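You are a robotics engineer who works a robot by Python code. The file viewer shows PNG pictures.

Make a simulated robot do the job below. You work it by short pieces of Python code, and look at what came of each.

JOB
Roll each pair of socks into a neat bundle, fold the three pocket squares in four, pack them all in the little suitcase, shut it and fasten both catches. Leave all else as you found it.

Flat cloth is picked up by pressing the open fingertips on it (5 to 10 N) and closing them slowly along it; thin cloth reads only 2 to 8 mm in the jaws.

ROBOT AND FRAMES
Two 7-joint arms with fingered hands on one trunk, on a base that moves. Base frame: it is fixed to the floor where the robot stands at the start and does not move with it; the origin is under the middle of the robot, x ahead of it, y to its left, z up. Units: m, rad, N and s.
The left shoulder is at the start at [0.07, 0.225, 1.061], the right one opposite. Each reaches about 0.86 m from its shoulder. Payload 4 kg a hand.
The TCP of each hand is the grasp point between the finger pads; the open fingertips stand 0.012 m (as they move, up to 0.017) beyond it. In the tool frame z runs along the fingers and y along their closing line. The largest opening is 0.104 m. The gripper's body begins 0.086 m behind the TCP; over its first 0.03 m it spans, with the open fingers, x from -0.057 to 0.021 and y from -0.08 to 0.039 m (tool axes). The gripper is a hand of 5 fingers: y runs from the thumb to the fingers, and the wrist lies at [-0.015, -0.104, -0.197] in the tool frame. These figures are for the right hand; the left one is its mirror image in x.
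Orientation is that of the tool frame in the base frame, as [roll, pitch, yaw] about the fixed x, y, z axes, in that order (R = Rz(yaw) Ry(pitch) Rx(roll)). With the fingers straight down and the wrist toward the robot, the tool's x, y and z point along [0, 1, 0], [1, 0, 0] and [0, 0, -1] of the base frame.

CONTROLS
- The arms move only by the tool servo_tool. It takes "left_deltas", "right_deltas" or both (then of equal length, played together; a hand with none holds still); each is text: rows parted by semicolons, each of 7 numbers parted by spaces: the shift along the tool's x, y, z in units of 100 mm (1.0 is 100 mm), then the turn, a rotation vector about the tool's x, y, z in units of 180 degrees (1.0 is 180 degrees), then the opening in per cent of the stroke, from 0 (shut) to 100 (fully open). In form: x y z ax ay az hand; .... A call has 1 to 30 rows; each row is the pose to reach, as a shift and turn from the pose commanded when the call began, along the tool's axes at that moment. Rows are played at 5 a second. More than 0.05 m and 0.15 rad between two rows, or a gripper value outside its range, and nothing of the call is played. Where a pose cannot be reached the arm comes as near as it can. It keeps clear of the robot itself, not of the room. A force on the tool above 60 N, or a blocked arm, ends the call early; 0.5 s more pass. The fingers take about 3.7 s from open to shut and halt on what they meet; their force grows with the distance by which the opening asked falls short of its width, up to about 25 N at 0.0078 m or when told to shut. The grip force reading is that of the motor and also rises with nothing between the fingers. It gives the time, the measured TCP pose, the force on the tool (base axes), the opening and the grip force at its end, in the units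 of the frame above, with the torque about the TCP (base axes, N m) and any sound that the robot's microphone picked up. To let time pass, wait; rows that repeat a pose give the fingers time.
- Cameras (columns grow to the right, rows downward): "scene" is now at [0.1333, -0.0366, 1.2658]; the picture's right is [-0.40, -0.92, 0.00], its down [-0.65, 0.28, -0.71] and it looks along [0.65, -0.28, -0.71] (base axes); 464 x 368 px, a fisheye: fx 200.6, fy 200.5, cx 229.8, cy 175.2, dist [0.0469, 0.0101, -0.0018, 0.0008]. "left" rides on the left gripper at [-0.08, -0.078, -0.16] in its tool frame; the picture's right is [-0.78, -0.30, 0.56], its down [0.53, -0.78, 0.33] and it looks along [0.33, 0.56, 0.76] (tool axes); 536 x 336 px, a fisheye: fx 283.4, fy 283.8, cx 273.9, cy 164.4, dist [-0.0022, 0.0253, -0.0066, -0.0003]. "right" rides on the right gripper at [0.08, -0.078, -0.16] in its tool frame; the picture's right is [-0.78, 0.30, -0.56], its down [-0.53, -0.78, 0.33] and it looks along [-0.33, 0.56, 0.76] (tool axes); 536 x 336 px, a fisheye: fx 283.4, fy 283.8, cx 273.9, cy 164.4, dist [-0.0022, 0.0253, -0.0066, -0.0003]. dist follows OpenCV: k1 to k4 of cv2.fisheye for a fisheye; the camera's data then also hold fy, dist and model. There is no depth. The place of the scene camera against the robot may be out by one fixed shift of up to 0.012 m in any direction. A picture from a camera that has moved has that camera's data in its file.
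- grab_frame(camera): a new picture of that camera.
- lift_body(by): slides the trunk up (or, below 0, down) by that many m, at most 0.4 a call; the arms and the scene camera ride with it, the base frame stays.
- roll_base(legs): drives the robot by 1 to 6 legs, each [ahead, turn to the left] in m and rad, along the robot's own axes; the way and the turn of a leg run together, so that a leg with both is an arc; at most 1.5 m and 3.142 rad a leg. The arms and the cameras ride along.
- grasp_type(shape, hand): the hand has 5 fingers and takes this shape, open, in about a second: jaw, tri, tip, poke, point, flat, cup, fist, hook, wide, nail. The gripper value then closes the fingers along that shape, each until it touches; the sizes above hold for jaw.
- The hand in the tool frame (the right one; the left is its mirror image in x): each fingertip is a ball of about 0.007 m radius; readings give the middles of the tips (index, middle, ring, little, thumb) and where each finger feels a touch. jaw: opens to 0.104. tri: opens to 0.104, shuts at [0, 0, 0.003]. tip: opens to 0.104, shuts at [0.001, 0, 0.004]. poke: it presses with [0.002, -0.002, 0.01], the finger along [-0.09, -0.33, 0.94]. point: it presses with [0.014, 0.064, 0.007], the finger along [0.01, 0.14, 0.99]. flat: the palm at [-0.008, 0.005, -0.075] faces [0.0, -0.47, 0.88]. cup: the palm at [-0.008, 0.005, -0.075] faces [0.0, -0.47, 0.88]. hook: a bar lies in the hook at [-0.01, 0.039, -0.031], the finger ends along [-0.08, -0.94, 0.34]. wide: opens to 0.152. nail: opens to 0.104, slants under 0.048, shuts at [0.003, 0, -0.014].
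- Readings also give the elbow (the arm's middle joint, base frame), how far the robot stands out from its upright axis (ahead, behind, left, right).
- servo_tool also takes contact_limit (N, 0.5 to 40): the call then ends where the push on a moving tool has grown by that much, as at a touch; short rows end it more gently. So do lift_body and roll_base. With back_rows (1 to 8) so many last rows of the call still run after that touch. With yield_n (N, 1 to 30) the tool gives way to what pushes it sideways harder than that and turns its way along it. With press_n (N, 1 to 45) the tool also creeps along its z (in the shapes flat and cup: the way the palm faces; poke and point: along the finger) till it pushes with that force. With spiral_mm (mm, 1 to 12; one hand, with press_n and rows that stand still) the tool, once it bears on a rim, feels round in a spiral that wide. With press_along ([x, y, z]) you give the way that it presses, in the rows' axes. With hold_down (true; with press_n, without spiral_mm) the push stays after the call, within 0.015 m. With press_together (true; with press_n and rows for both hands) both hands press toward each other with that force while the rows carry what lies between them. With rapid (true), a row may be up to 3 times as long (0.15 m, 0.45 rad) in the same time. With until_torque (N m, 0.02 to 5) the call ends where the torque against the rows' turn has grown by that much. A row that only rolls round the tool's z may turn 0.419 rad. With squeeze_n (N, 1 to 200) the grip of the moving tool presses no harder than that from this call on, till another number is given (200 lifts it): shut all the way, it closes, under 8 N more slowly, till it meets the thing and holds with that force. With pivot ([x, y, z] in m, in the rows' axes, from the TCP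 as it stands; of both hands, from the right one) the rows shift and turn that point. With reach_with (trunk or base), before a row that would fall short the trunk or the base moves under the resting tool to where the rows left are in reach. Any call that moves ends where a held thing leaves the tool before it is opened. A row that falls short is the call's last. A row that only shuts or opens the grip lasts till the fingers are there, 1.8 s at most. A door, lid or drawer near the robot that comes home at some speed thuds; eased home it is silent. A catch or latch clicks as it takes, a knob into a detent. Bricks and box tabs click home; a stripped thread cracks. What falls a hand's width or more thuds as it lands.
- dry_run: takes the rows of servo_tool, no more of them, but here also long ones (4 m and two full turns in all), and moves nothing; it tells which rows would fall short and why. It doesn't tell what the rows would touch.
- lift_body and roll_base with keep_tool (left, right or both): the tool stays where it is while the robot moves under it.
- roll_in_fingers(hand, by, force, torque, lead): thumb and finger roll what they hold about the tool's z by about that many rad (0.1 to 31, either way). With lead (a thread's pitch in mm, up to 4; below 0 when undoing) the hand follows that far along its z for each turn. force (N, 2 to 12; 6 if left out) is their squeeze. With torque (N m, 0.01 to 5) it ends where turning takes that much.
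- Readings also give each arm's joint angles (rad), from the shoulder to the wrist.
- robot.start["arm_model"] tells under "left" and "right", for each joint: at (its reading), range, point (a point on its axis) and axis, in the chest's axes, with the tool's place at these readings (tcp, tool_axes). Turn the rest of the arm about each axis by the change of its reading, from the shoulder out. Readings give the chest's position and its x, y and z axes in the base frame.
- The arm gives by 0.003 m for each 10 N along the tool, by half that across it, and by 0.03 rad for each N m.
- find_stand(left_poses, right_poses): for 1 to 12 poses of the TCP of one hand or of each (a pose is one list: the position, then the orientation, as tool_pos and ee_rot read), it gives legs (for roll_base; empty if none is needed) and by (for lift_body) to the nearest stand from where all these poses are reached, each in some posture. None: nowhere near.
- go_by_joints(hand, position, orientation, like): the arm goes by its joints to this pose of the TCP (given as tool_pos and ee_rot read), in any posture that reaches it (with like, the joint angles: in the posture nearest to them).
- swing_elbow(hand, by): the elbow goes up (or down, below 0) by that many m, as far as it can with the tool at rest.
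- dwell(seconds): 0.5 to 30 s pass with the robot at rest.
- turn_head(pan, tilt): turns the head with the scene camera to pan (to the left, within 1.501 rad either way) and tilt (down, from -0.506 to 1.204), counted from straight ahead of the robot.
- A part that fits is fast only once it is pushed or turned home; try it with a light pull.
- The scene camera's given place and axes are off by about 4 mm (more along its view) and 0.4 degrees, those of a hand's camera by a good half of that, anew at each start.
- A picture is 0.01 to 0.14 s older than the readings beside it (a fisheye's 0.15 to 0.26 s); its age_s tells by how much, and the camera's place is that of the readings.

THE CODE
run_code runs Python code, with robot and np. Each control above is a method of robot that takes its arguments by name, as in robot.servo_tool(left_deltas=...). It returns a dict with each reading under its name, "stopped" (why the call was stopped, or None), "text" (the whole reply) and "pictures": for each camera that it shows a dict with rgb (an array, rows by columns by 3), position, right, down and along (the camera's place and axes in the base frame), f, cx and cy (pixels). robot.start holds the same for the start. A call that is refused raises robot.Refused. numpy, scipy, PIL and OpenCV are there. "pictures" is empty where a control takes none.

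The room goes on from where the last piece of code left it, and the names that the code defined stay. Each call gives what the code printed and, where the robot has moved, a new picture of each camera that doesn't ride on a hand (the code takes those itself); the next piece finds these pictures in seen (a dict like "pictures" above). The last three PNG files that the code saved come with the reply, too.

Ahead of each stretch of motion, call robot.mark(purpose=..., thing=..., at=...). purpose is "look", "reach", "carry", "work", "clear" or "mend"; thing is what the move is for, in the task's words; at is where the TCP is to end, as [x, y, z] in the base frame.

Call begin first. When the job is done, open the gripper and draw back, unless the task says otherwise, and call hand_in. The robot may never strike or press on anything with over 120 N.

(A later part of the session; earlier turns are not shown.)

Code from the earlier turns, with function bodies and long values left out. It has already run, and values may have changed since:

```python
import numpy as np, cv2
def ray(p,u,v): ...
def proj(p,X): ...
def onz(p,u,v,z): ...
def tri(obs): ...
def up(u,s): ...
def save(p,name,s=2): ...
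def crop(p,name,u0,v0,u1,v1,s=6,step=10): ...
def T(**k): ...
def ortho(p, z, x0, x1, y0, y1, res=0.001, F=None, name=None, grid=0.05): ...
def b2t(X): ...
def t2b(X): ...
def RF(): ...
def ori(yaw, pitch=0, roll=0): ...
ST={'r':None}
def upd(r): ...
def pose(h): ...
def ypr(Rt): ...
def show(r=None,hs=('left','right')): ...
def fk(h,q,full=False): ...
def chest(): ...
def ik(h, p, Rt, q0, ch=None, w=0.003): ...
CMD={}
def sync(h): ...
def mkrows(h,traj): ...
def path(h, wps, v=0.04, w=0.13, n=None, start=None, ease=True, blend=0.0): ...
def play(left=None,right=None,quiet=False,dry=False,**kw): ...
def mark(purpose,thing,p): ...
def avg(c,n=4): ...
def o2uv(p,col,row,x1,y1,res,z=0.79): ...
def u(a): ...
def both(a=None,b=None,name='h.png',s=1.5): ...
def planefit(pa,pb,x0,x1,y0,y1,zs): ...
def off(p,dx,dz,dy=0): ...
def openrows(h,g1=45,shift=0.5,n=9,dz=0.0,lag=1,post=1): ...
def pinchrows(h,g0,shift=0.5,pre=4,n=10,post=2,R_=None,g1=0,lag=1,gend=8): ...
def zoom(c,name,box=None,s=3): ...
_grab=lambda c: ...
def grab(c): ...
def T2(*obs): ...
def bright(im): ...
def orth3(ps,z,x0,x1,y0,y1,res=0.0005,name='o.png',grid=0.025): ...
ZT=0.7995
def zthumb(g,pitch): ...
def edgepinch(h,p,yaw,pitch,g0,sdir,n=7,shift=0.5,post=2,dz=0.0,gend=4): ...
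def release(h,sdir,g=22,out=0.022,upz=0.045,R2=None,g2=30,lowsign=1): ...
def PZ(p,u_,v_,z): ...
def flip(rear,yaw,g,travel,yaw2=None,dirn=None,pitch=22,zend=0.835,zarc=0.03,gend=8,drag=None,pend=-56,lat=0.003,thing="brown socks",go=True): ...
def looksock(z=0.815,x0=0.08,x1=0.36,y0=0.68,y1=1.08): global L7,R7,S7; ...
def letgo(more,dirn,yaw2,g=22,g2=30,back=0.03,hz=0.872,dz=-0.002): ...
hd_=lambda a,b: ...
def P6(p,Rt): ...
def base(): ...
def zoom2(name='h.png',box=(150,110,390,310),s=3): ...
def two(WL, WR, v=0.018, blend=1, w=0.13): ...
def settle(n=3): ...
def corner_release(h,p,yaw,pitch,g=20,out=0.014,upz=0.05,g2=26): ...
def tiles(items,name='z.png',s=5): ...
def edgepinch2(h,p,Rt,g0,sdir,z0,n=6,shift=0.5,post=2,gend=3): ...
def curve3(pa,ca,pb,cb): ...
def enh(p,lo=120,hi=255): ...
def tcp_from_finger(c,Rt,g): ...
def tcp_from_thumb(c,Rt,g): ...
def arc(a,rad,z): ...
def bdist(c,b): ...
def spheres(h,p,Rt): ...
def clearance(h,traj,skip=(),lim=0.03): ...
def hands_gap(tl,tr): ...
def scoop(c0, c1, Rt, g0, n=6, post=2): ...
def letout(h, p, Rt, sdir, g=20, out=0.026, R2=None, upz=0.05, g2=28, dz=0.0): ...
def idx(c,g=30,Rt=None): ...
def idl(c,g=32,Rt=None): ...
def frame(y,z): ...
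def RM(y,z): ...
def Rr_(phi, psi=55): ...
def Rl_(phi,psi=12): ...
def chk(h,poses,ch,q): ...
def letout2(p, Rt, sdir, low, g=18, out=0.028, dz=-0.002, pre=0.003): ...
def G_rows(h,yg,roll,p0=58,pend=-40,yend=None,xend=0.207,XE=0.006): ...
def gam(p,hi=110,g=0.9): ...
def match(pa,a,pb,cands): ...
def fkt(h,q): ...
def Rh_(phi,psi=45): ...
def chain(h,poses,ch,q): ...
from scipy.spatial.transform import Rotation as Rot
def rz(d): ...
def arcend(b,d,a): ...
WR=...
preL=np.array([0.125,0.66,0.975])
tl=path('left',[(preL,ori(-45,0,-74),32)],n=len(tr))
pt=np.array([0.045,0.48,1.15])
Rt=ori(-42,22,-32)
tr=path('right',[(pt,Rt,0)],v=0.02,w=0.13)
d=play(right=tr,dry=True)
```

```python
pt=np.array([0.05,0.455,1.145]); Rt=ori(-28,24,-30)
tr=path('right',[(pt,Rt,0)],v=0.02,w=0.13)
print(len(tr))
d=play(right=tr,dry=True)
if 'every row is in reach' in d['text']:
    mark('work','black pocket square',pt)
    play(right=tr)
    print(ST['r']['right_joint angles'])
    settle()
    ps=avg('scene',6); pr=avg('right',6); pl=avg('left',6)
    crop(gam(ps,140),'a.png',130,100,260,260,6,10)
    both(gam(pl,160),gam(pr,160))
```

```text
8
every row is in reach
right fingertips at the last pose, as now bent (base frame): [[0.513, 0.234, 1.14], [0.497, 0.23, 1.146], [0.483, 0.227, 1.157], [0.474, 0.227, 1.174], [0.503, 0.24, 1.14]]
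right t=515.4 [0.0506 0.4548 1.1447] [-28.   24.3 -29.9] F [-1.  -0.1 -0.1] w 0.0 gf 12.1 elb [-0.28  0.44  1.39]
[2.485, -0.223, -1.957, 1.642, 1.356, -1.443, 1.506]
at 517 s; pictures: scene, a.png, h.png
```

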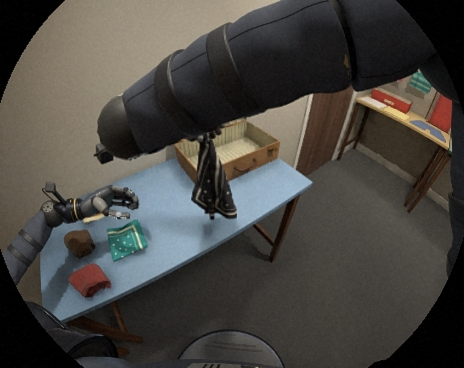

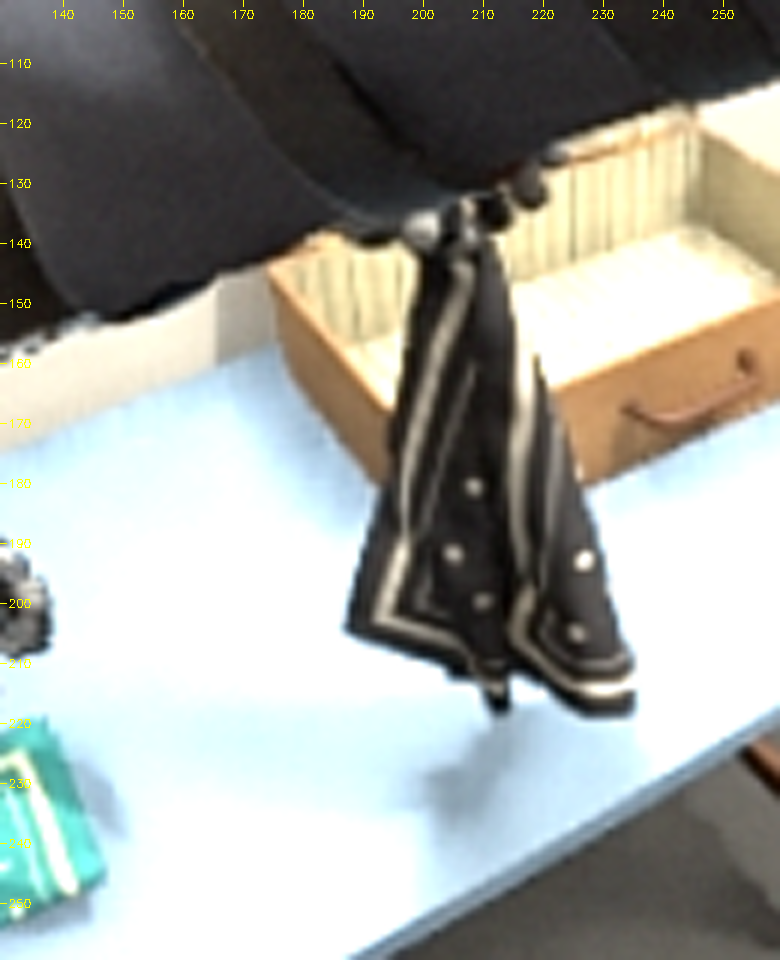

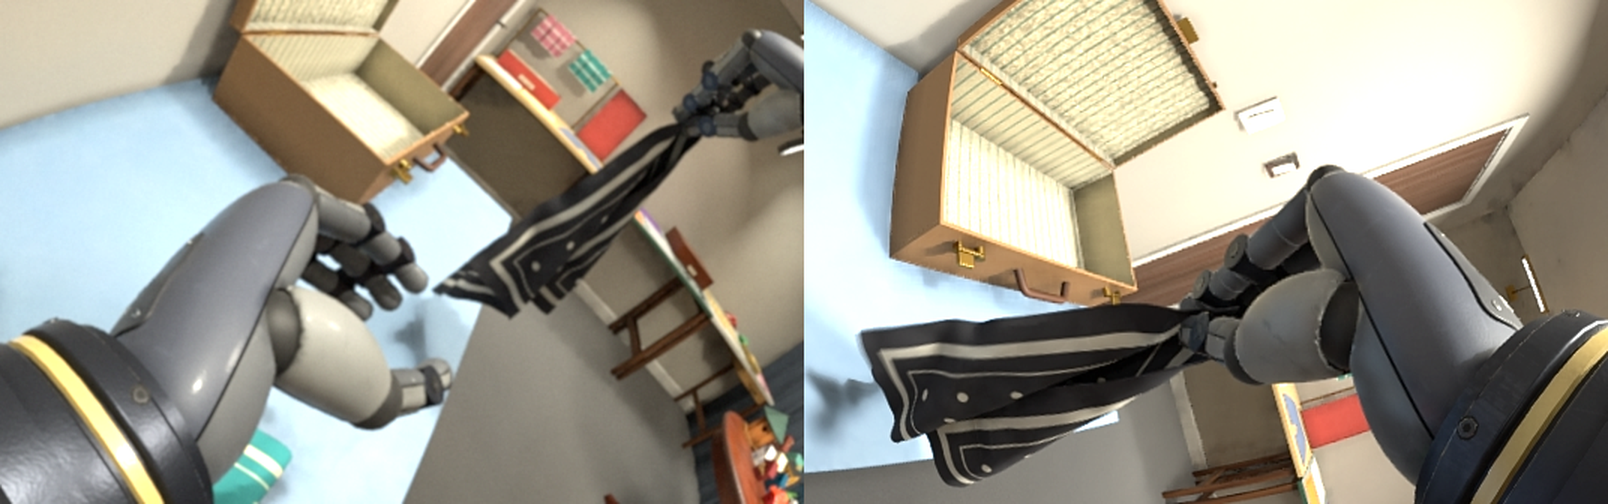

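```python
crop(gam(pl,130),'b.png',280,110,420,225,7,10)
crop(gam(pr,130),'c.png',25,195,165,330,6,10)
tA=T2((ps,187,204.5),(pr,37.3,222.7),(pl,342.7,212))
tA=T2((ps,187,204.5),(pr,37.3,222.7))
sA=T2((ps,192.5,202.5),(pr,51.5,233.5))
thA=T2((ps,199,200.5),(pr,69.5,246))
```

```text
[0.0686 0.53   0.9535] [0.005  0.022  0.0236]
[0.0931 0.5128 0.9294] [0.0063 0.0063]
[0.0822 0.5002 0.9386] [0.0048 0.0048]
[0.0691 0.4856 0.9492] [0.0041 0.0041]
at 517 s; pictures: b.png, c.png
```

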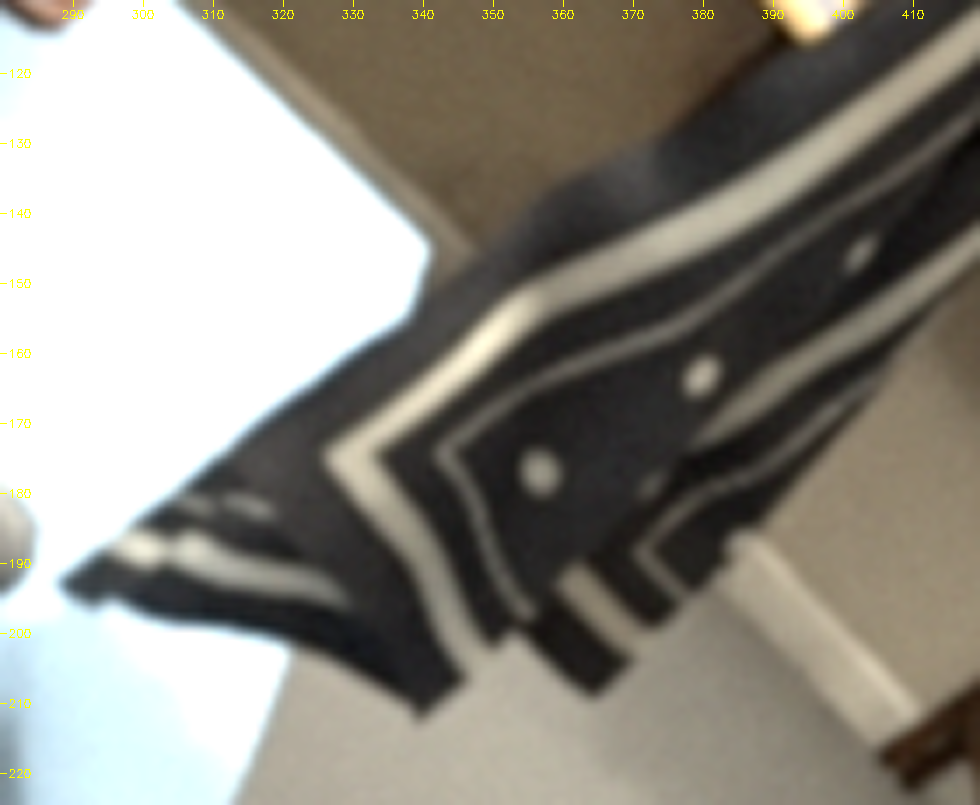

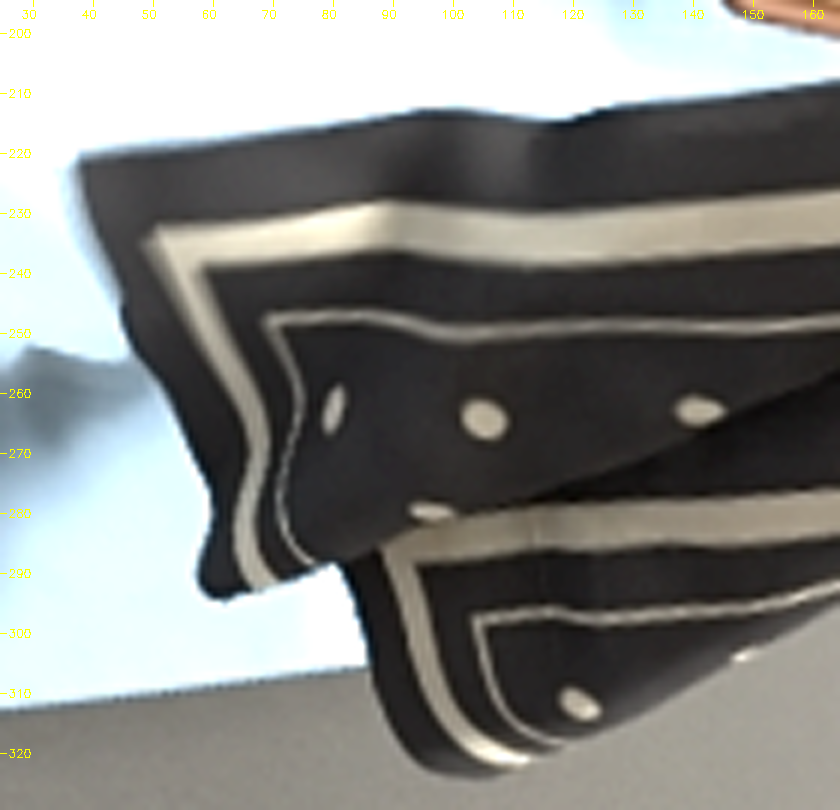

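```python
print('hands only')
tA=T2((pr,38,221),(pl,310,176))
sA=T2((pr,53.5,235.5),(pl,329.5,174.5))
thA=T2((pr,69,248),(pl,343,174.5))
d1=T2((pr,80,263),(pl,356.5,177))
d2=T2((pr,105,264),(pl,379.5,163))
k1=T2((pr,88,232),(pl,354,153))
print('scene+left')
T2((ps,192.8,202.3),(pl,329.5,174.5)); T2((ps,199,200.5),(pl,343,174.5))
```

```text
hands only
[0.0989 0.504  0.9276] [0.0007 0.0007]
[0.0819 0.4951 0.9434] [0.0005 0.0005]
[0.0681 0.4838 0.9517] [0.0004 0.0004]
[0.0523 0.4787 0.9604] [0.0006 0.0006]
[0.0463 0.4755 0.9953] [0.0009 0.0009]
[0.0783 0.4787 0.9811] [0. 0.]
scene+left
[0.0807 0.5018 0.9428] [0.0048 0.0048]
[0.0672 0.4884 0.9513] [0.0026 0.0026]
at 517 s; pictures: none, as the robot has not moved
```

```python
zt=np.array([-0.85,-0.53,-0.03]); zt/=np.linalg.norm(zt)
yt=np.array([0.5,-0.82,-0.25]); yt-=zt*(yt@zt); yt/=np.linalg.norm(yt)
RgL=RM(yt,zt); print(ypr(RgL))
gp=np.array([0.082,0.496,0.9435])
pre=gp-zt*0.05+yt*0.003
tl=path('left',[(np.array([0.15,0.57,0.955]),RgL,32),(pre,RgL,32)],v=0.03,blend=1)
clearance('left',tl); hands_gap(tl,[(*CMD['right'][:2],0)]*len(tl))
chk('left',[(pre,RgL),(gp,RgL)],(*base(),1.14),np.array(ST['r']['left_joint angles']))
d=play(left=tl,dry=True)
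if 'every row is in reach' in d['text']:
    mark('reach','black pocket square',pre)
    play(left=tl)
    settle()
    ps=avg('scene',6); pr=avg('right',6); pl=avg('left',6)
    crop(gam(ps,140),'a.png',140,160,240,240,7,10)
    crop(gam(pl,130),'b.png',220,130,400,290,5,10)
    crop(gam(pr,130),'c.png',0,150,165,330,5,10)
```

```text
[-57.6 -14.6 -88.2]
left clear {}
gap (np.float64(0.164), 'tcp', 'tcp', 6)
left [0.126 0.52  0.944] err 0.0001 0.0 [ 0.34  0.8  -0.25  1.57  2.13 -1.09  0.46] [0.04 0.95 0.93]
left [0.082 0.496 0.944] err 0.0 0.0 [ 0.3   0.78 -0.29  1.71  2.05 -0.97  0.54] [0.03 0.95 0.92]
every row is in reach
left fingertips at the last pose, as now bent (base frame): [[0.6, 0.249, 0.944], [0.599, 0.253, 0.927], [0.603, 0.258, 0.911], [0.615, 0.262, 0.896], [0.591, 0.296, 0.95]]
left t=520.4 [0.1258 0.519  0.9439] [-57.9 -14.5 -88.5] F [-0.1 -1.6  1.4] w 0.0344 gf 0.2 elb [0.05 0.96 0.96]
at 521 s; pictures: scene, a.png, b.png, c.png
```

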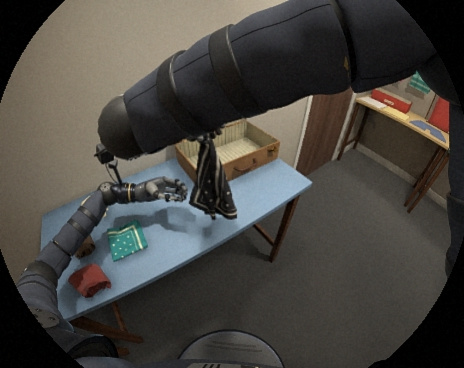

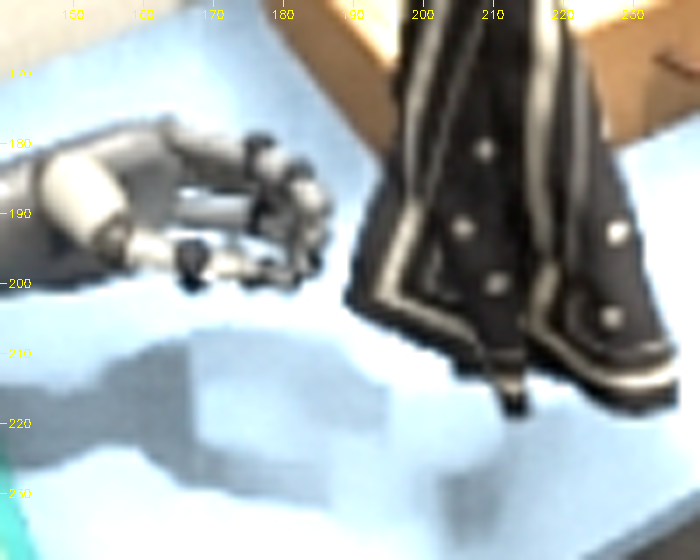

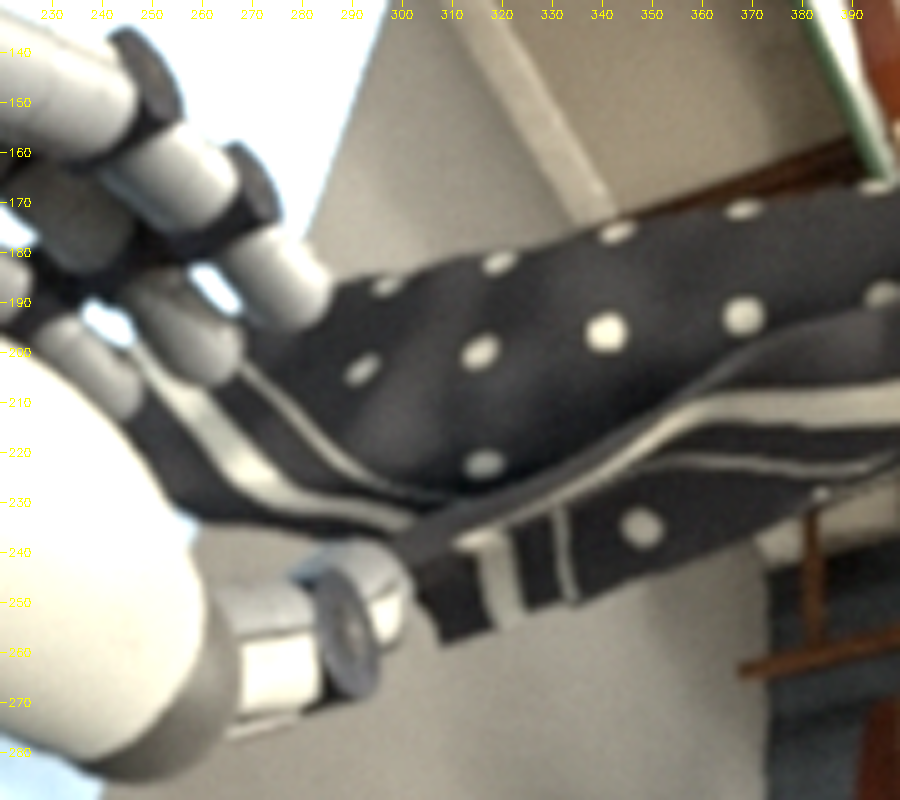

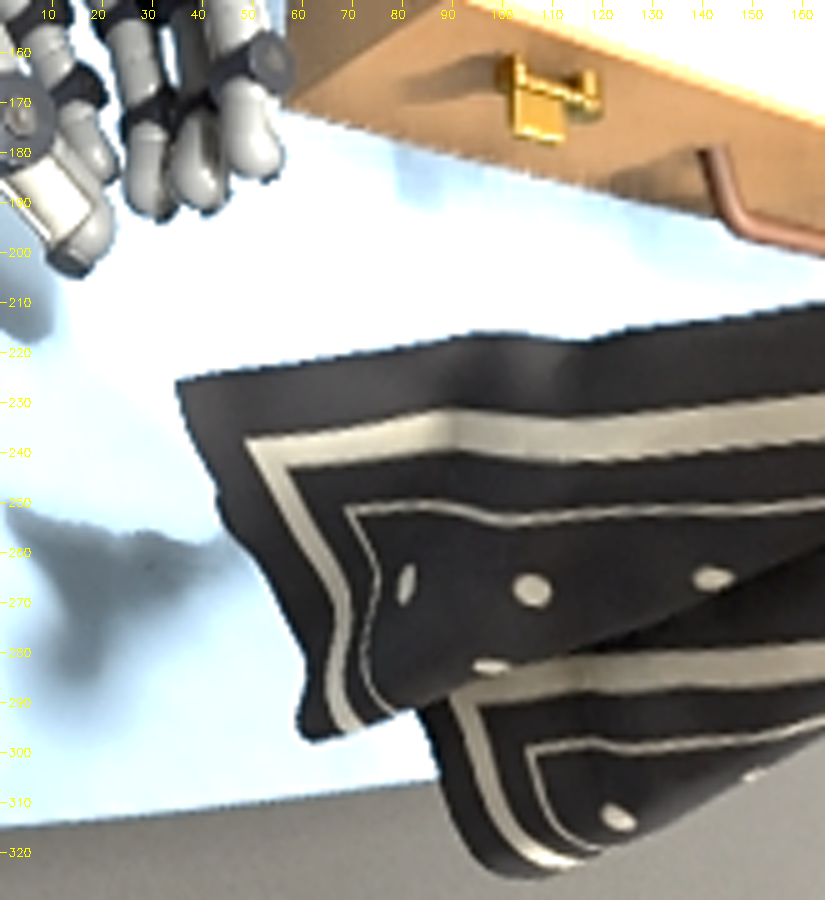

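```python
tA=T2((pr,35,225.5),(pl,299,239))
sA=T2((pr,53,240),(pl,316,237.5))
thA=T2((pr,69.5,251.5),(pl,331,231))
pl_,Rl__=pose('left')
for X in (tA,sA,thA): print(Rl__.inv().apply(X-pl_).round(4))
```

```text
[0.0912 0.5116 0.9387] [0.0008 0.0008]
[0.0764 0.4976 0.9448] [0.0013 0.0013]
[0.0648 0.4834 0.9517] [0.001 0.001]
[ 0.0072 -0.0104  0.0333]
[-0.0002 -0.008   0.0532]
[-0.0089 -0.0041  0.0703]
at 521 s; pictures: none, as the robot has not moved
```

```python
p0,Rc=CMD['left'][:2]
steps=[((0,-0.006,0.012),32),((0,-0.009,0.027),30),((0.001,-0.009,0.041),27),((0.001,-0.0085,0.050),22),((0.001,-0.008,0.051),14),((0.001,-0.008,0.051),6),((0.001,-0.008,0.051),0),((0.001,-0.008,0.051),0),((0.001,-0.008,0.051),0)]
tl=[(pl_+Rl__.apply(s),Rc,g) for s,g in steps]
mark('reach','black pocket square',tl[-1][0])
play(left=tl,squeeze_n=12)
settle()
ps=avg('scene',6); pr=avg('right',6); pl=avg('left',6)
crop(gam(ps,140),'a.png',150,150,250,240,7,10)
crop(gam(pl,130),'b.png',220,130,400,290,5,10)
crop(gam(pr,130),'c.png',0,150,165,330,5,10)
```

```text
left t=524.7 [0.0782 0.4985 0.9429] [-57.9 -14.5 -88.4] F [ 0.5 -1.5  1.5] w 0.0 gf 11.6 elb [0.05 0.97 0.95]
at 525 s; pictures: scene, a.png, b.png, c.png
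```

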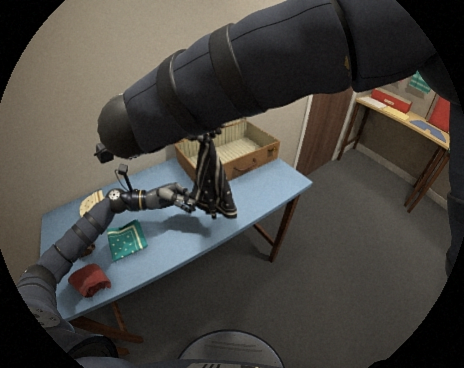

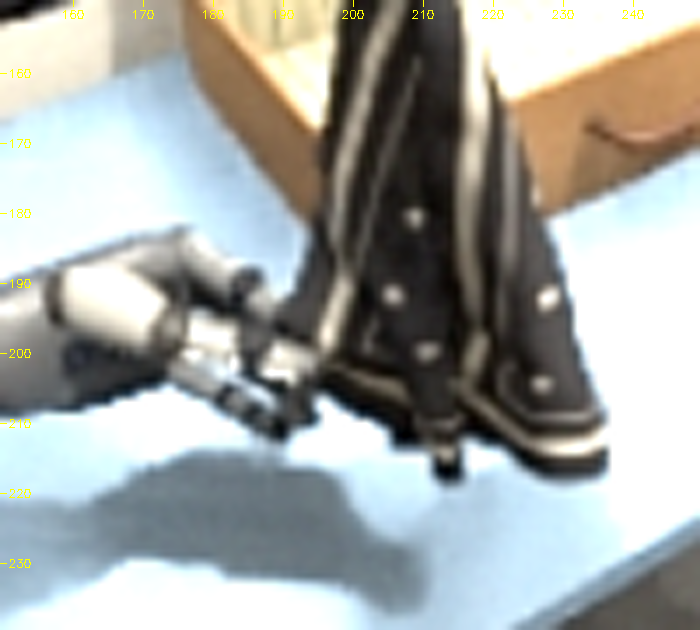

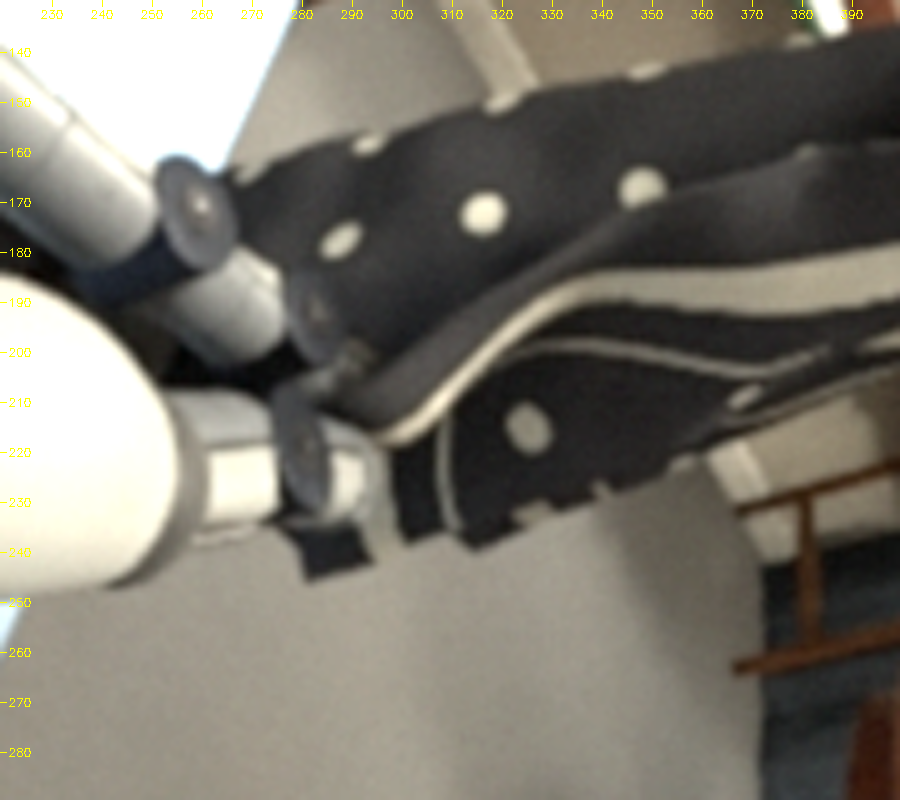

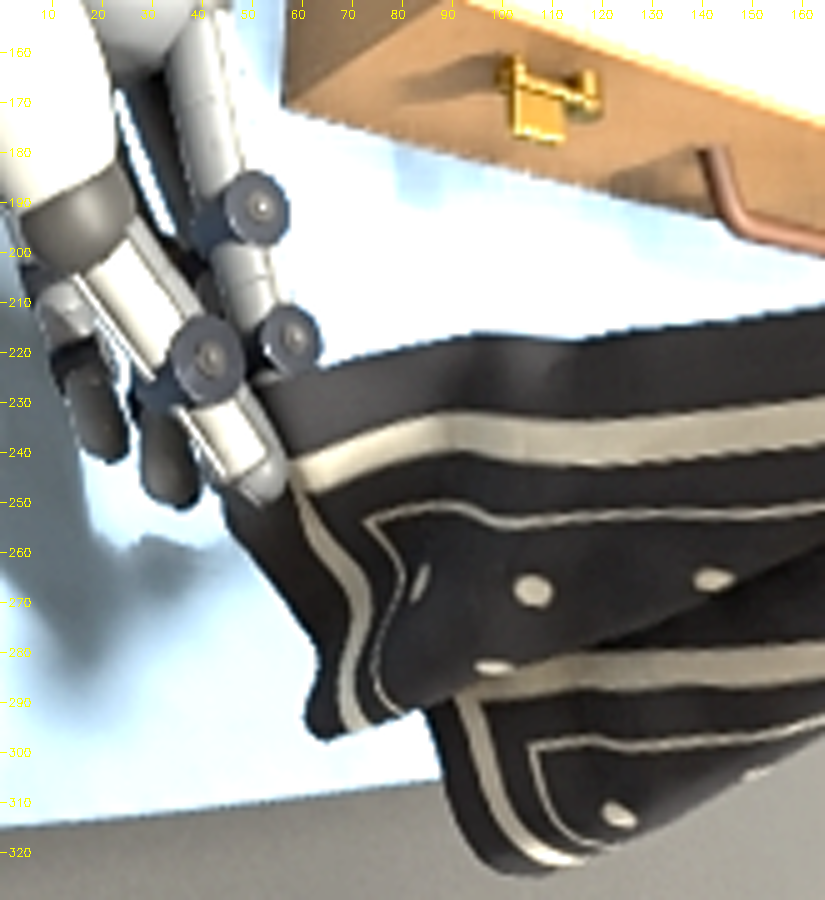

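```python
pL,RL=CMD['left'][:2]; pR,RR=CMD['right'][:2]
print(np.linalg.norm(pL-pR))
SP=0.209; y0=0.467
WR=[(np.array([0.02,0.455,1.12]),ori(-42,12,28),0),(np.array([-0.004,y0,1.06]),Rh_(0,66),0)]
tr=path('right',WR,v=0.02,w=0.12,blend=1)
n=len(tr); print(n)
from scipy.spatial.transform import Slerp
d0=(pL-pR)/np.linalg.norm(pL-pR); d1=np.array([1.,0,0]); ang=np.arccos(d0@d1)
sl=Slerp([0,1],Rot.concatenate([RL,Rl_(0,18)]))
tl=[]
for k in range(n):
    s=(k+1)/n; s=0.5-0.5*np.cos(np.pi*s)
    dv=(np.sin((1-s)*ang)*d0+np.sin(s*ang)*d1)/np.sin(ang)
    L=0.208-0.012*np.sin(np.pi*s)+(SP-0.208)*s
    tl.append((tr[k][0]+dv*L,sl(s),0))
hands_gap(tl,tr); clearance('left',tl); clearance('right',tr)
chk('right',[(p,R_) for p,R_,g in tr[::4]+[tr[-1]]],(*base(),1.14),np.array(ST['r']['right_joint angles']))
d=play(left=tl,right=tr,dry=True)
```

```text
0.20801918804088054
18
gap (np.float64(0.136), 'tcp', 'tcp', 8)
left clear {}
right clear {}
right [0.048 0.455 1.143] err 0.0 0.0 [ 2.47 -0.18 -1.93  1.67  1.35 -1.43  1.53] [-0.29  0.42  1.39]
right [0.034 0.455 1.131] err 0.0 0.0 [ 2.37  0.11 -1.85  1.88  1.28 -1.24  1.82] [-0.33  0.34  1.37]
right [0.02  0.456 1.118] err 0.0 0.0 [ 2.2   0.37 -1.79  2.07  1.08 -1.05  2.12] [-0.37  0.26  1.32]
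right [0.008 0.461 1.091] err 0.0 0.0 [ 2.05  0.29 -1.78  2.25  0.74 -1.43  2.8 ] [-0.33  0.26  1.28]
right [-0.003  0.466  1.063] err 0.0049 0.019 [ 1.54  0.16 -1.57  2.26  0.34 -1.99  2.98] [-0.27  0.26  1.13]
right [-0.004  0.467  1.06 ] err 0.0106 0.041 [ 1.49  0.17 -1.56  2.26  0.28 -1.99  2.98] [-0.28  0.26  1.11]
right hand would fall short: row 18 (row 18: joint 6, 7 at its end (1 is at the shoulder); short by 0.004 m and 0.052 rad; another posture of the arm reaches the last pose; with reach_with the robot looks for a place from which the rows are in reach)
left fingertips at the last pose, as now bent (base frame): [[0.643, 0.195, 1.058], [0.663, 0.192, 1.051], [0.68, 0.188, 1.05], [0.695, 0.18, 1.059], [0.654, 0.202, 1.056]]
right fingertips at the last pose, as now bent (base frame): [[0.464, 0.261, 1.063], [0.459, 0.268, 1.047], [0.449, 0.273, 1.034], [0.432, 0.277, 1.025], [0.464, 0.272, 1.059]]
at 525 s; pictures: scene
```

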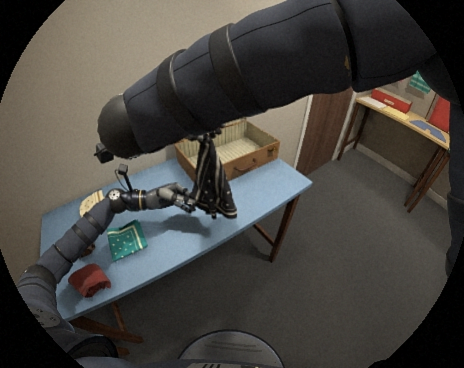

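```python
WR=[(np.array([0.02,0.455,1.12]),ori(-42,12,28),0),(np.array([-0.002,0.463,1.075]),ori(-60,4,52),0)]
tr=path('right',WR,v=0.02,w=0.11,blend=1)
n=len(tr); print(n)
tl=[]
for k in range(n):
    s=(k+1)/n; s=0.5-0.5*np.cos(np.pi*s)
    dv=(np.sin((1-s)*ang)*d0+np.sin(s*ang)*d1)/np.sin(ang)
    L=0.208-0.012*np.sin(np.pi*s)+(0.203-0.208)*s
    tl.append((tr[k][0]+dv*L,sl(s),0))
print(max(np.linalg.norm(tl[k+1][0]-tl[k][0]) for k in range(n-1)), max((tl[k+1][1]*tl[k][1].inv()).magnitude() for k in range(n-1)))
d=play(left=tl,right=tr,dry=True)
if 'every row is in reach' in d['text']:
    mark('work','black pocket square',tr[-1][0])
    play(left=tl,right=tr)
    print(ST['r']['right_joint angles'])
    r=upd(robot.swing_elbow(hand='right',by=-0.40)); print(r['stopped']); show(); print(ST['r']['right_joint angles'])
    settle()
    ps=avg('scene',6); pr=avg('right',6); pl=avg('left',6)
    both(gam(pl,160),gam(pr,160))
```

```text
15
0.0249371753459704 0.14826327845237594
every row is in reach
left fingertips at the last pose, as now bent (base frame): [[0.638, 0.192, 1.073], [0.657, 0.19, 1.066], [0.674, 0.185, 1.065], [0.69, 0.177, 1.074], [0.649, 0.199, 1.071]]
right fingertips at the last pose, as now bent (base frame): [[0.468, 0.26, 1.077], [0.457, 0.263, 1.063], [0.443, 0.26, 1.052], [0.425, 0.255, 1.048], [0.462, 0.269, 1.073]]
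left t=528.6 [0.2016 0.4621 1.0743] [-90.1   0.3 -18.1] F [-0.1 -1.2  1. ] w 0.0 gf 12.6 elb [0.13 0.8  1.1 ]
right t=528.6 [-0.0015  0.4623  1.075 ] [-60.    4.3  52. ] F [ 0.6 -4.8  4.3] w 0.0 gf 11.9 elb [-0.36  0.21  1.23]
[1.859, 0.442, -1.7, 2.304, 0.627, -1.307, 2.709]
None
left t=531.0 [0.2018 0.4628 1.0746] [-90.1   0.3 -18.1] F [-1.  -1.4  0.8] w 0.0 gf 12.1 elb [0.13 0.8  1.1 ]
right t=531.0 [-0.0011  0.4628  1.0747] [-60.    4.2  51.8] F [-0.1 -4.3  3.4] w 0.0 gf 12.2 elb [-0.3   0.41  0.89]
[0.634, -0.152, -0.646, 2.304, -0.009, -1.819, 1.367]
at 531 s; pictures: scene, h.png
```

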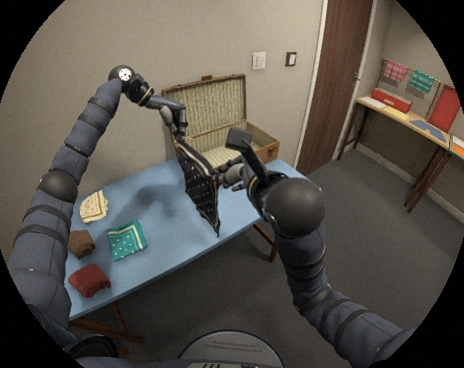

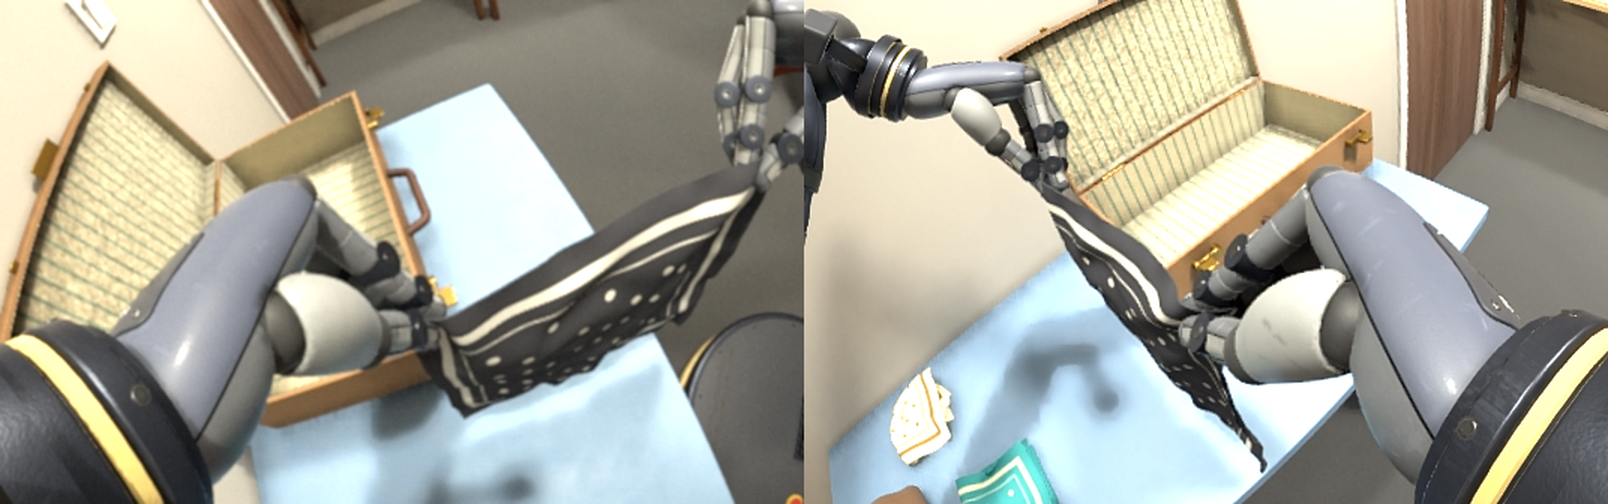

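```python
crop(gam(ps,140),'a.png',155,115,260,245,7,10)
crop(gam(pl,130),'b.png',270,90,536,290,4,10)
crop(gam(pr,130),'c.png',140,100,330,325,4,10)
print(T2((ps,218,236),(pr,306,314),(pl,456,216)))
```

```text
[-0.0051  0.4789  0.8529] [0.001  0.0034 0.0029]
[-0.00506197  0.47889283  0.85293835]
at 531 s; pictures: a.png, b.png, c.png
```

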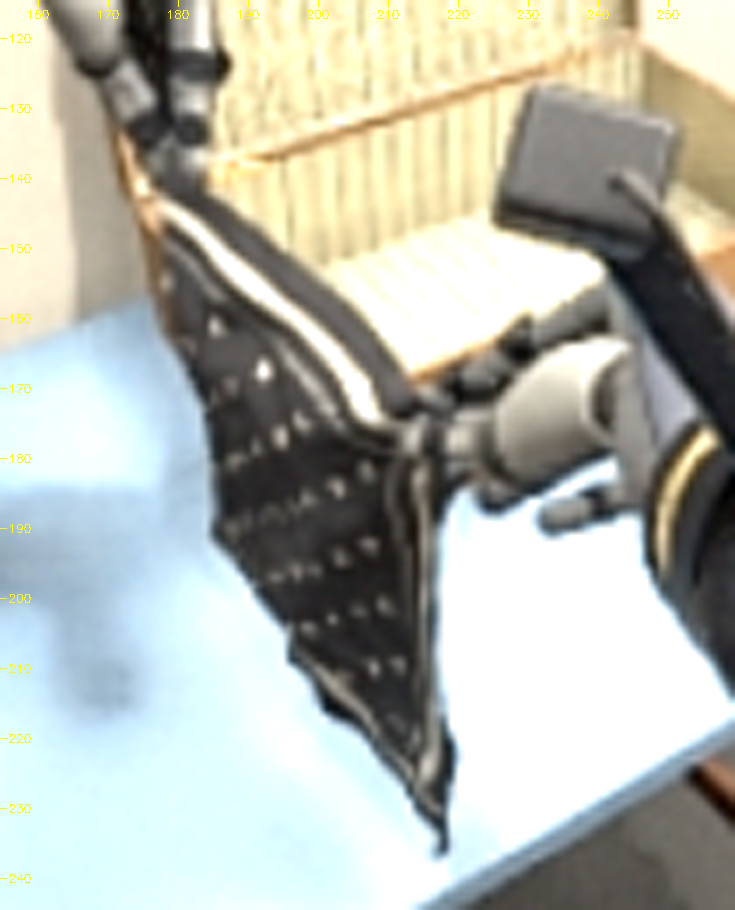

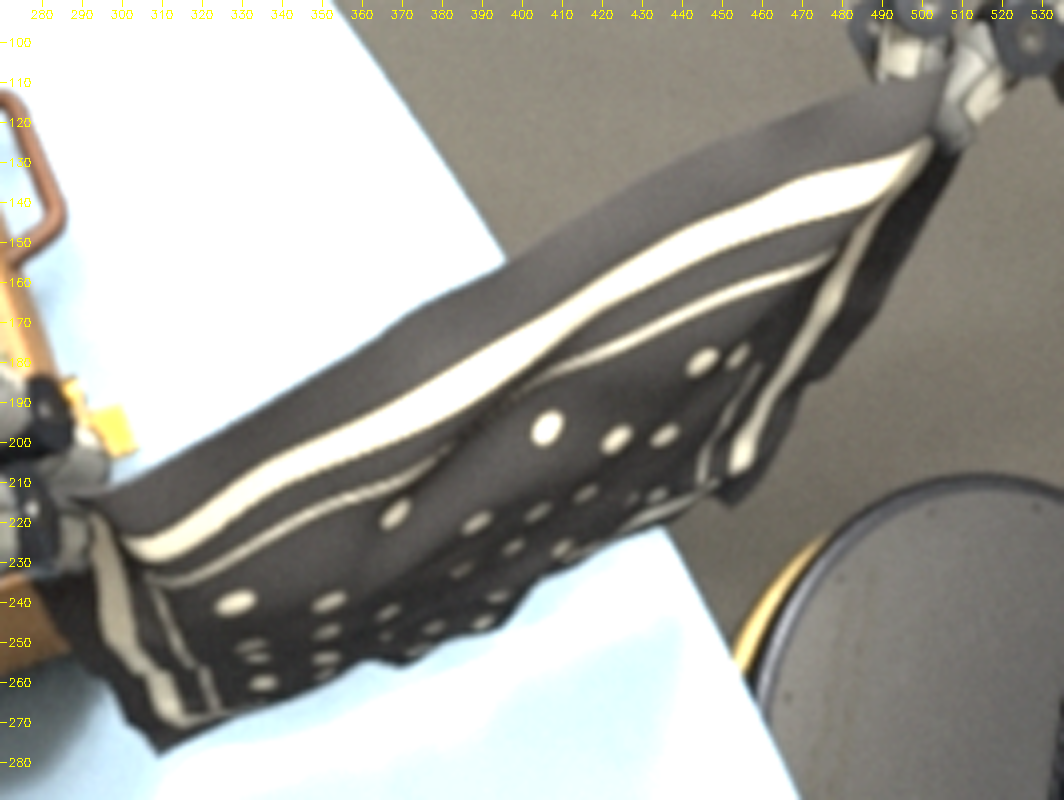

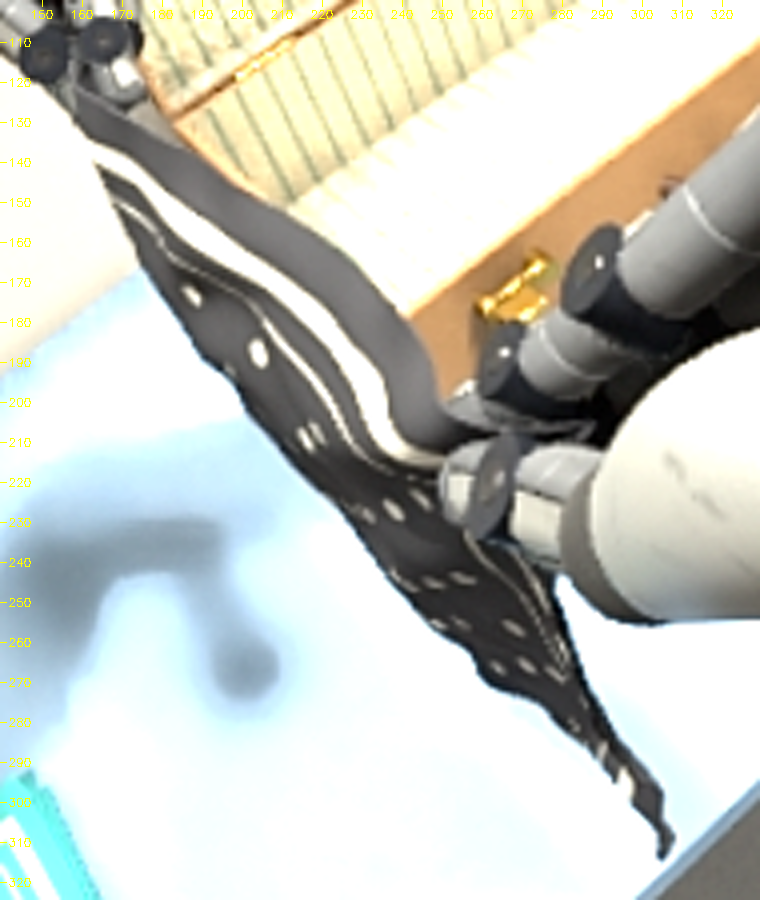

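```python
print(T2((ps,185,190),(pl,309,278)))
XR=-0.004; XL=XR+0.209
dr=[(0.470,0.250,0,-78),(0.480,0.232,-2,-86),(0.499,0.215,-5,-88),(0.549,0.188,-8,-88),(0.615,0.149,-10,-86),(0.662,0.106,-10,-84)]
def RhY(phi,yaw,psi=66): return rz(yaw+90)*Rh_(phi,psi)
WL=[(np.array([XL,y,ZT+h]),Rl_(phi,15),0) for y,h,phi,yw in dr]
WR=[(np.array([XR,y,ZT+h]),RhY(phi*0.4,yw),0) for y,h,phi,yw in dr]
tl,tr=two(WL,WR,v=0.018)
print(len(tl),len(tr), np.round([np.linalg.norm(a[0]-b[0]) for a,b in zip(tl,tr)],3), np.round([a[0][1]-b[0][1] for a,b in zip(tl,tr)],3))
clearance('left',tl); clearance('right',tr)
d=play(left=tl,right=tr,dry=True)
```

```text
[0.2255 0.4706 0.848 ] [0.0019 0.0019]
[0.22547099 0.47057119 0.84795536]
18 18 [0.204 0.206 0.208 0.209 0.209 0.209 0.209 0.209 0.209 0.209 0.209 0.209
 0.209 0.209 0.209 0.209 0.209 0.209] [0. 0. 0. 0. 0. 0. 0. 0. 0. 0. 0. 0. 0. 0. 0. 0. 0. 0.]
left clear {}
right clear {}
right hand would fall short: row 11, 12, 13, 14, 15, 16, 17, 18 (row 11: the arm would meet the robot's body; short by 0.003 m and 0.0 rad; the last pose is in reach with the trunk moved by -0.5 m; with reach_with the robot looks for a place from which the rows are in reach)
left fingertips at the last pose, as now bent (base frame): [[0.711, 0.377, 0.903], [0.73, 0.373, 0.898], [0.747, 0.369, 0.897], [0.763, 0.363, 0.907], [0.722, 0.382, 0.901]]
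right fingertips at the last pose, as now bent (base frame): [[0.533, 0.445, 0.909], [0.527, 0.45, 0.893], [0.516, 0.453, 0.879], [0.499, 0.455, 0.871], [0.532, 0.455, 0.904]]
at 531 s; pictures: scene
```

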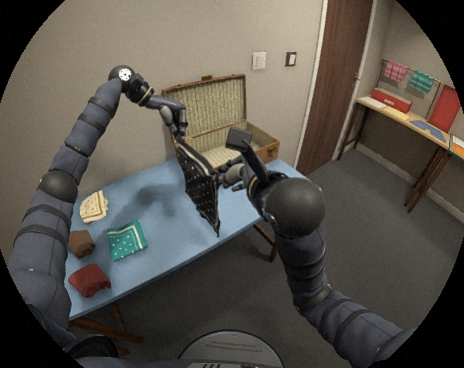

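```python
def mk(yw_d,psi_d,yw_e,psi_e,phi_e=33,back=True):
    dr=[(0.472,0.245,0),(0.499,0.215,-5),(0.549,0.188,-8),(0.615,0.149,-10),(0.662,0.106,-10)]
    WL=[(np.array([XL,y,ZT+h]),Rl_(phi,15),0) for y,h,phi in dr]
    WR=[(np.array([XR,y,ZT+h]),RhY(0,yw_d,psi_d),0) for y,h,phi in dr]
    if back:
        for (y,h,phi),s in zip([(0.64,0.096,0),(0.597,0.072,14),(0.558,0.046,27),(0.535,0.0225,33)],(0.1,0.4,0.8,1)):
            WL.append((np.array([XL,y,ZT+h]),Rl_(phi,15),0))
            WR.append((np.array([XR,y,ZT+h]),RhY(phi*phi_e/33,yw_d+(yw_e-yw_d)*s,psi_d+(psi_e-psi_d)*s),0))
    return two(WL,WR,v=0.03)
for a in [(-60,55,-85,66),(-60,70,-80,70),(-50,60,-75,66),(-70,75,-85,75),(-45,50,-70,60)]:
    tl,tr=mk(*a)
    d=play(left=tl,right=tr,dry=True,quiet=True); print(a,len(tl))
```

```text
every row is in reach
left fingertips at the last pose, as now bent (base frame): [[0.668, 0.261, 0.817], [0.688, 0.26, 0.815], [0.705, 0.255, 0.815], [0.719, 0.243, 0.822], [0.679, 0.265, 0.82]]
right fingertips at the last pose, as now bent (base frame): [[0.488, 0.324, 0.822], [0.485, 0.338, 0.811], [0.476, 0.349, 0.801], [0.46, 0.357, 0.792], [0.487, 0.335, 0.824]]
(-60, 55, -85, 66) 18
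right hand would fall short: row 10, 11, 12 (row 10: the arm would meet the robot's body; short by 0.006 m and 0.0 rad; another posture of the arm reaches the last pose; with reach_with the robot looks for a place from which the rows are in reach)
left fingertips at the last pose, as now bent (base frame): [[0.668, 0.261, 0.817], [0.688, 0.26, 0.815], [0.705, 0.255, 0.815], [0.719, 0.243, 0.822], [0.679, 0.265, 0.82]]
right fingertips at the last pose, as now bent (base frame): [[0.489, 0.325, 0.822], [0.485, 0.338, 0.811], [0.476, 0.349, 0.8], [0.461, 0.355, 0.791], [0.487, 0.336, 0.824]]
(-60, 70, -80, 70) 18
every row is in reach
left fingertips at the last pose, as now bent (base frame): [[0.668, 0.261, 0.817], [0.688, 0.26, 0.815], [0.705, 0.255, 0.815], [0.719, 0.243, 0.822], [0.679, 0.265, 0.82]]
right fingertips at the last pose, as now bent (base frame): [[0.489, 0.325, 0.822], [0.484, 0.339, 0.811], [0.473, 0.348, 0.801], [0.456, 0.352, 0.792], [0.487, 0.336, 0.824]]
(-50, 60, -75, 66) 18
right hand would fall short: row 10, 11, 12, 13, 14 (row 10: the arm would meet the robot's body; short by 0.028 m and 0.0 rad; another posture of the arm reaches the last pose; with reach_with the robot looks for a place from which the rows are in reach)
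left fingertips at the last pose, as now bent (base frame): [[0.668, 0.261, 0.817], [0.688, 0.26, 0.815], [0.705, 0.255, 0.815], [0.719, 0.243, 0.822], [0.679, 0.265, 0.82]]
right fingertips at the last pose, as now bent (base frame): [[0.487, 0.324, 0.823], [0.487, 0.338, 0.812], [0.48, 0.349, 0.799], [0.466, 0.357, 0.789], [0.487, 0.335, 0.824]]
(-70, 75, -85, 75) 19
every row is in reach
left fingertips at the last pose, as now bent (base frame): [[0.668, 0.261, 0.817], [0.688, 0.26, 0.815], [0.705, 0.255, 0.815], [0.719, 0.243, 0.822], [0.679, 0.265, 0.82]]
right fingertips at the last pose, as now bent (base frame): [[0.49, 0.326, 0.821], [0.482, 0.339, 0.811], [0.469, 0.346, 0.802], [0.451, 0.348, 0.795], [0.486, 0.337, 0.824]]
(-45, 50, -70, 60) 19
at 531 s; pictures: scene
```

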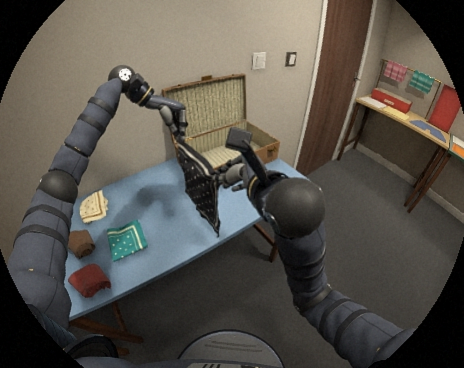

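```python
print(b2t(np.array([0.476,0.349,0.801])),b2t(np.array([0.485,0.338,0.811])))
dr=[(0.470,0.250,0),(0.480,0.232,-2),(0.499,0.215,-5),(0.549,0.188,-8),(0.615,0.149,-10),(0.662,0.106,-10)]
WL=[(np.array([XL,y,ZT+h]),Rl_(phi,15),0) for y,h,phi in dr]
WR=[(np.array([XR,y,ZT+h]),RhY(0,yw,ps_),0) for (y,h,phi),yw,ps_ in zip(dr,(-64,-68,-70,-68,-63,-60),(54,55,55,55,55,55))]
tl,tr=two(WL,WR,v=0.018)
d=play(left=tl,right=tr,dry=True)
if 'every row is in reach' in d['text']:
    mark('work','black pocket square',tr[-1][0])
    play(left=tl,right=tr)
    print(ST['r']['right_joint angles'])
    settle()
    ps=avg('scene',6); pr=avg('right',6); pl=avg('left',6)
    crop(gam(ps,140),'a.png',100,150,240,270,6,10)
    both(gam(pl,160),gam(pr,160))
```

```text
[-0.01537362  0.54781443  0.801     ] [-0.00311131  0.54062863  0.811     ]
right hand would fall short: row 16, 17 (row 16: the arm would meet the robot's body; short by 0.005 m and 0.0 rad; the last pose is in reach with the trunk moved by 0.1 m; with reach_with the robot looks for a place from which the rows are in reach)
left fingertips at the last pose, as now bent (base frame): [[0.711, 0.377, 0.903], [0.73, 0.373, 0.898], [0.747, 0.369, 0.897], [0.763, 0.363, 0.907], [0.722, 0.382, 0.901]]
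right fingertips at the last pose, as now bent (base frame): [[0.536, 0.447, 0.907], [0.525, 0.451, 0.893], [0.511, 0.449, 0.882], [0.493, 0.444, 0.877], [0.529, 0.457, 0.904]]
at 531 s; pictures: scene
```

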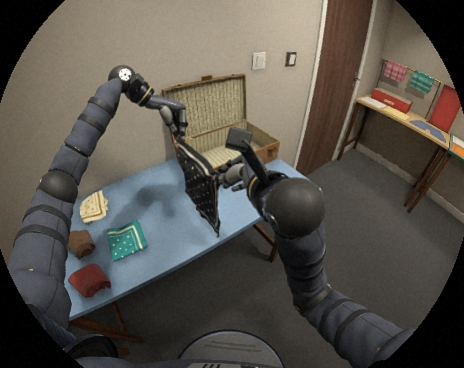

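```python
for yws,pss in [((-62,-62,-62,-60,-57,-54),(53,53,53,52,50,48)),((-60,-60,-60,-56,-52,-48),(53,53,52,50,48,46))]:
    WR=[(np.array([XR,y,ZT+h]),RhY(0,yw,ps_),0) for (y,h,phi),yw,ps_ in zip(dr,yws,pss)]
    tl,tr=two(WL,WR,v=0.018)
    d=play(left=tl,right=tr,dry=True)
    if 'every row is in reach' in d['text']: break
if 'every row is in reach' in d['text']:
    mark('work','black pocket square',tr[-1][0])
    play(left=tl,right=tr)
    print(ST['r']['right_joint angles'])
    settle()
    ps=avg('scene',6); pr=avg('right',6); pl=avg('left',6)
    crop(gam(ps,140),'a.png',100,150,240,270,6,10)
    both(gam(pl,160),gam(pr,160))
```

```text
every row is in reach
left fingertips at the last pose, as now bent (base frame): [[0.711, 0.377, 0.903], [0.73, 0.373, 0.898], [0.747, 0.369, 0.897], [0.763, 0.363, 0.907], [0.722, 0.382, 0.901]]
right fingertips at the last pose, as now bent (base frame): [[0.536, 0.448, 0.906], [0.524, 0.45, 0.894], [0.509, 0.447, 0.884], [0.491, 0.44, 0.881], [0.529, 0.457, 0.904]]
left t=535.3 [0.2049 0.6613 0.9052] [-90.1  10.  -15.3] F [-0.9 -1.7  1.5] w 0.0 gf 12.3 elb [0.07 1.03 1.07]
right t=535.3 [-0.0029  0.6613  0.905 ] [-53.9   0.   48.2] F [-0.2 -3.6  3.1] w 0.0 gf 12.0 elb [-0.29  0.38  0.91]
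[0.784, -0.08, -1.552, 2.086, -0.12, -1.681, 2.217]
at 536 s; pictures: scene, a.png, h.png
```

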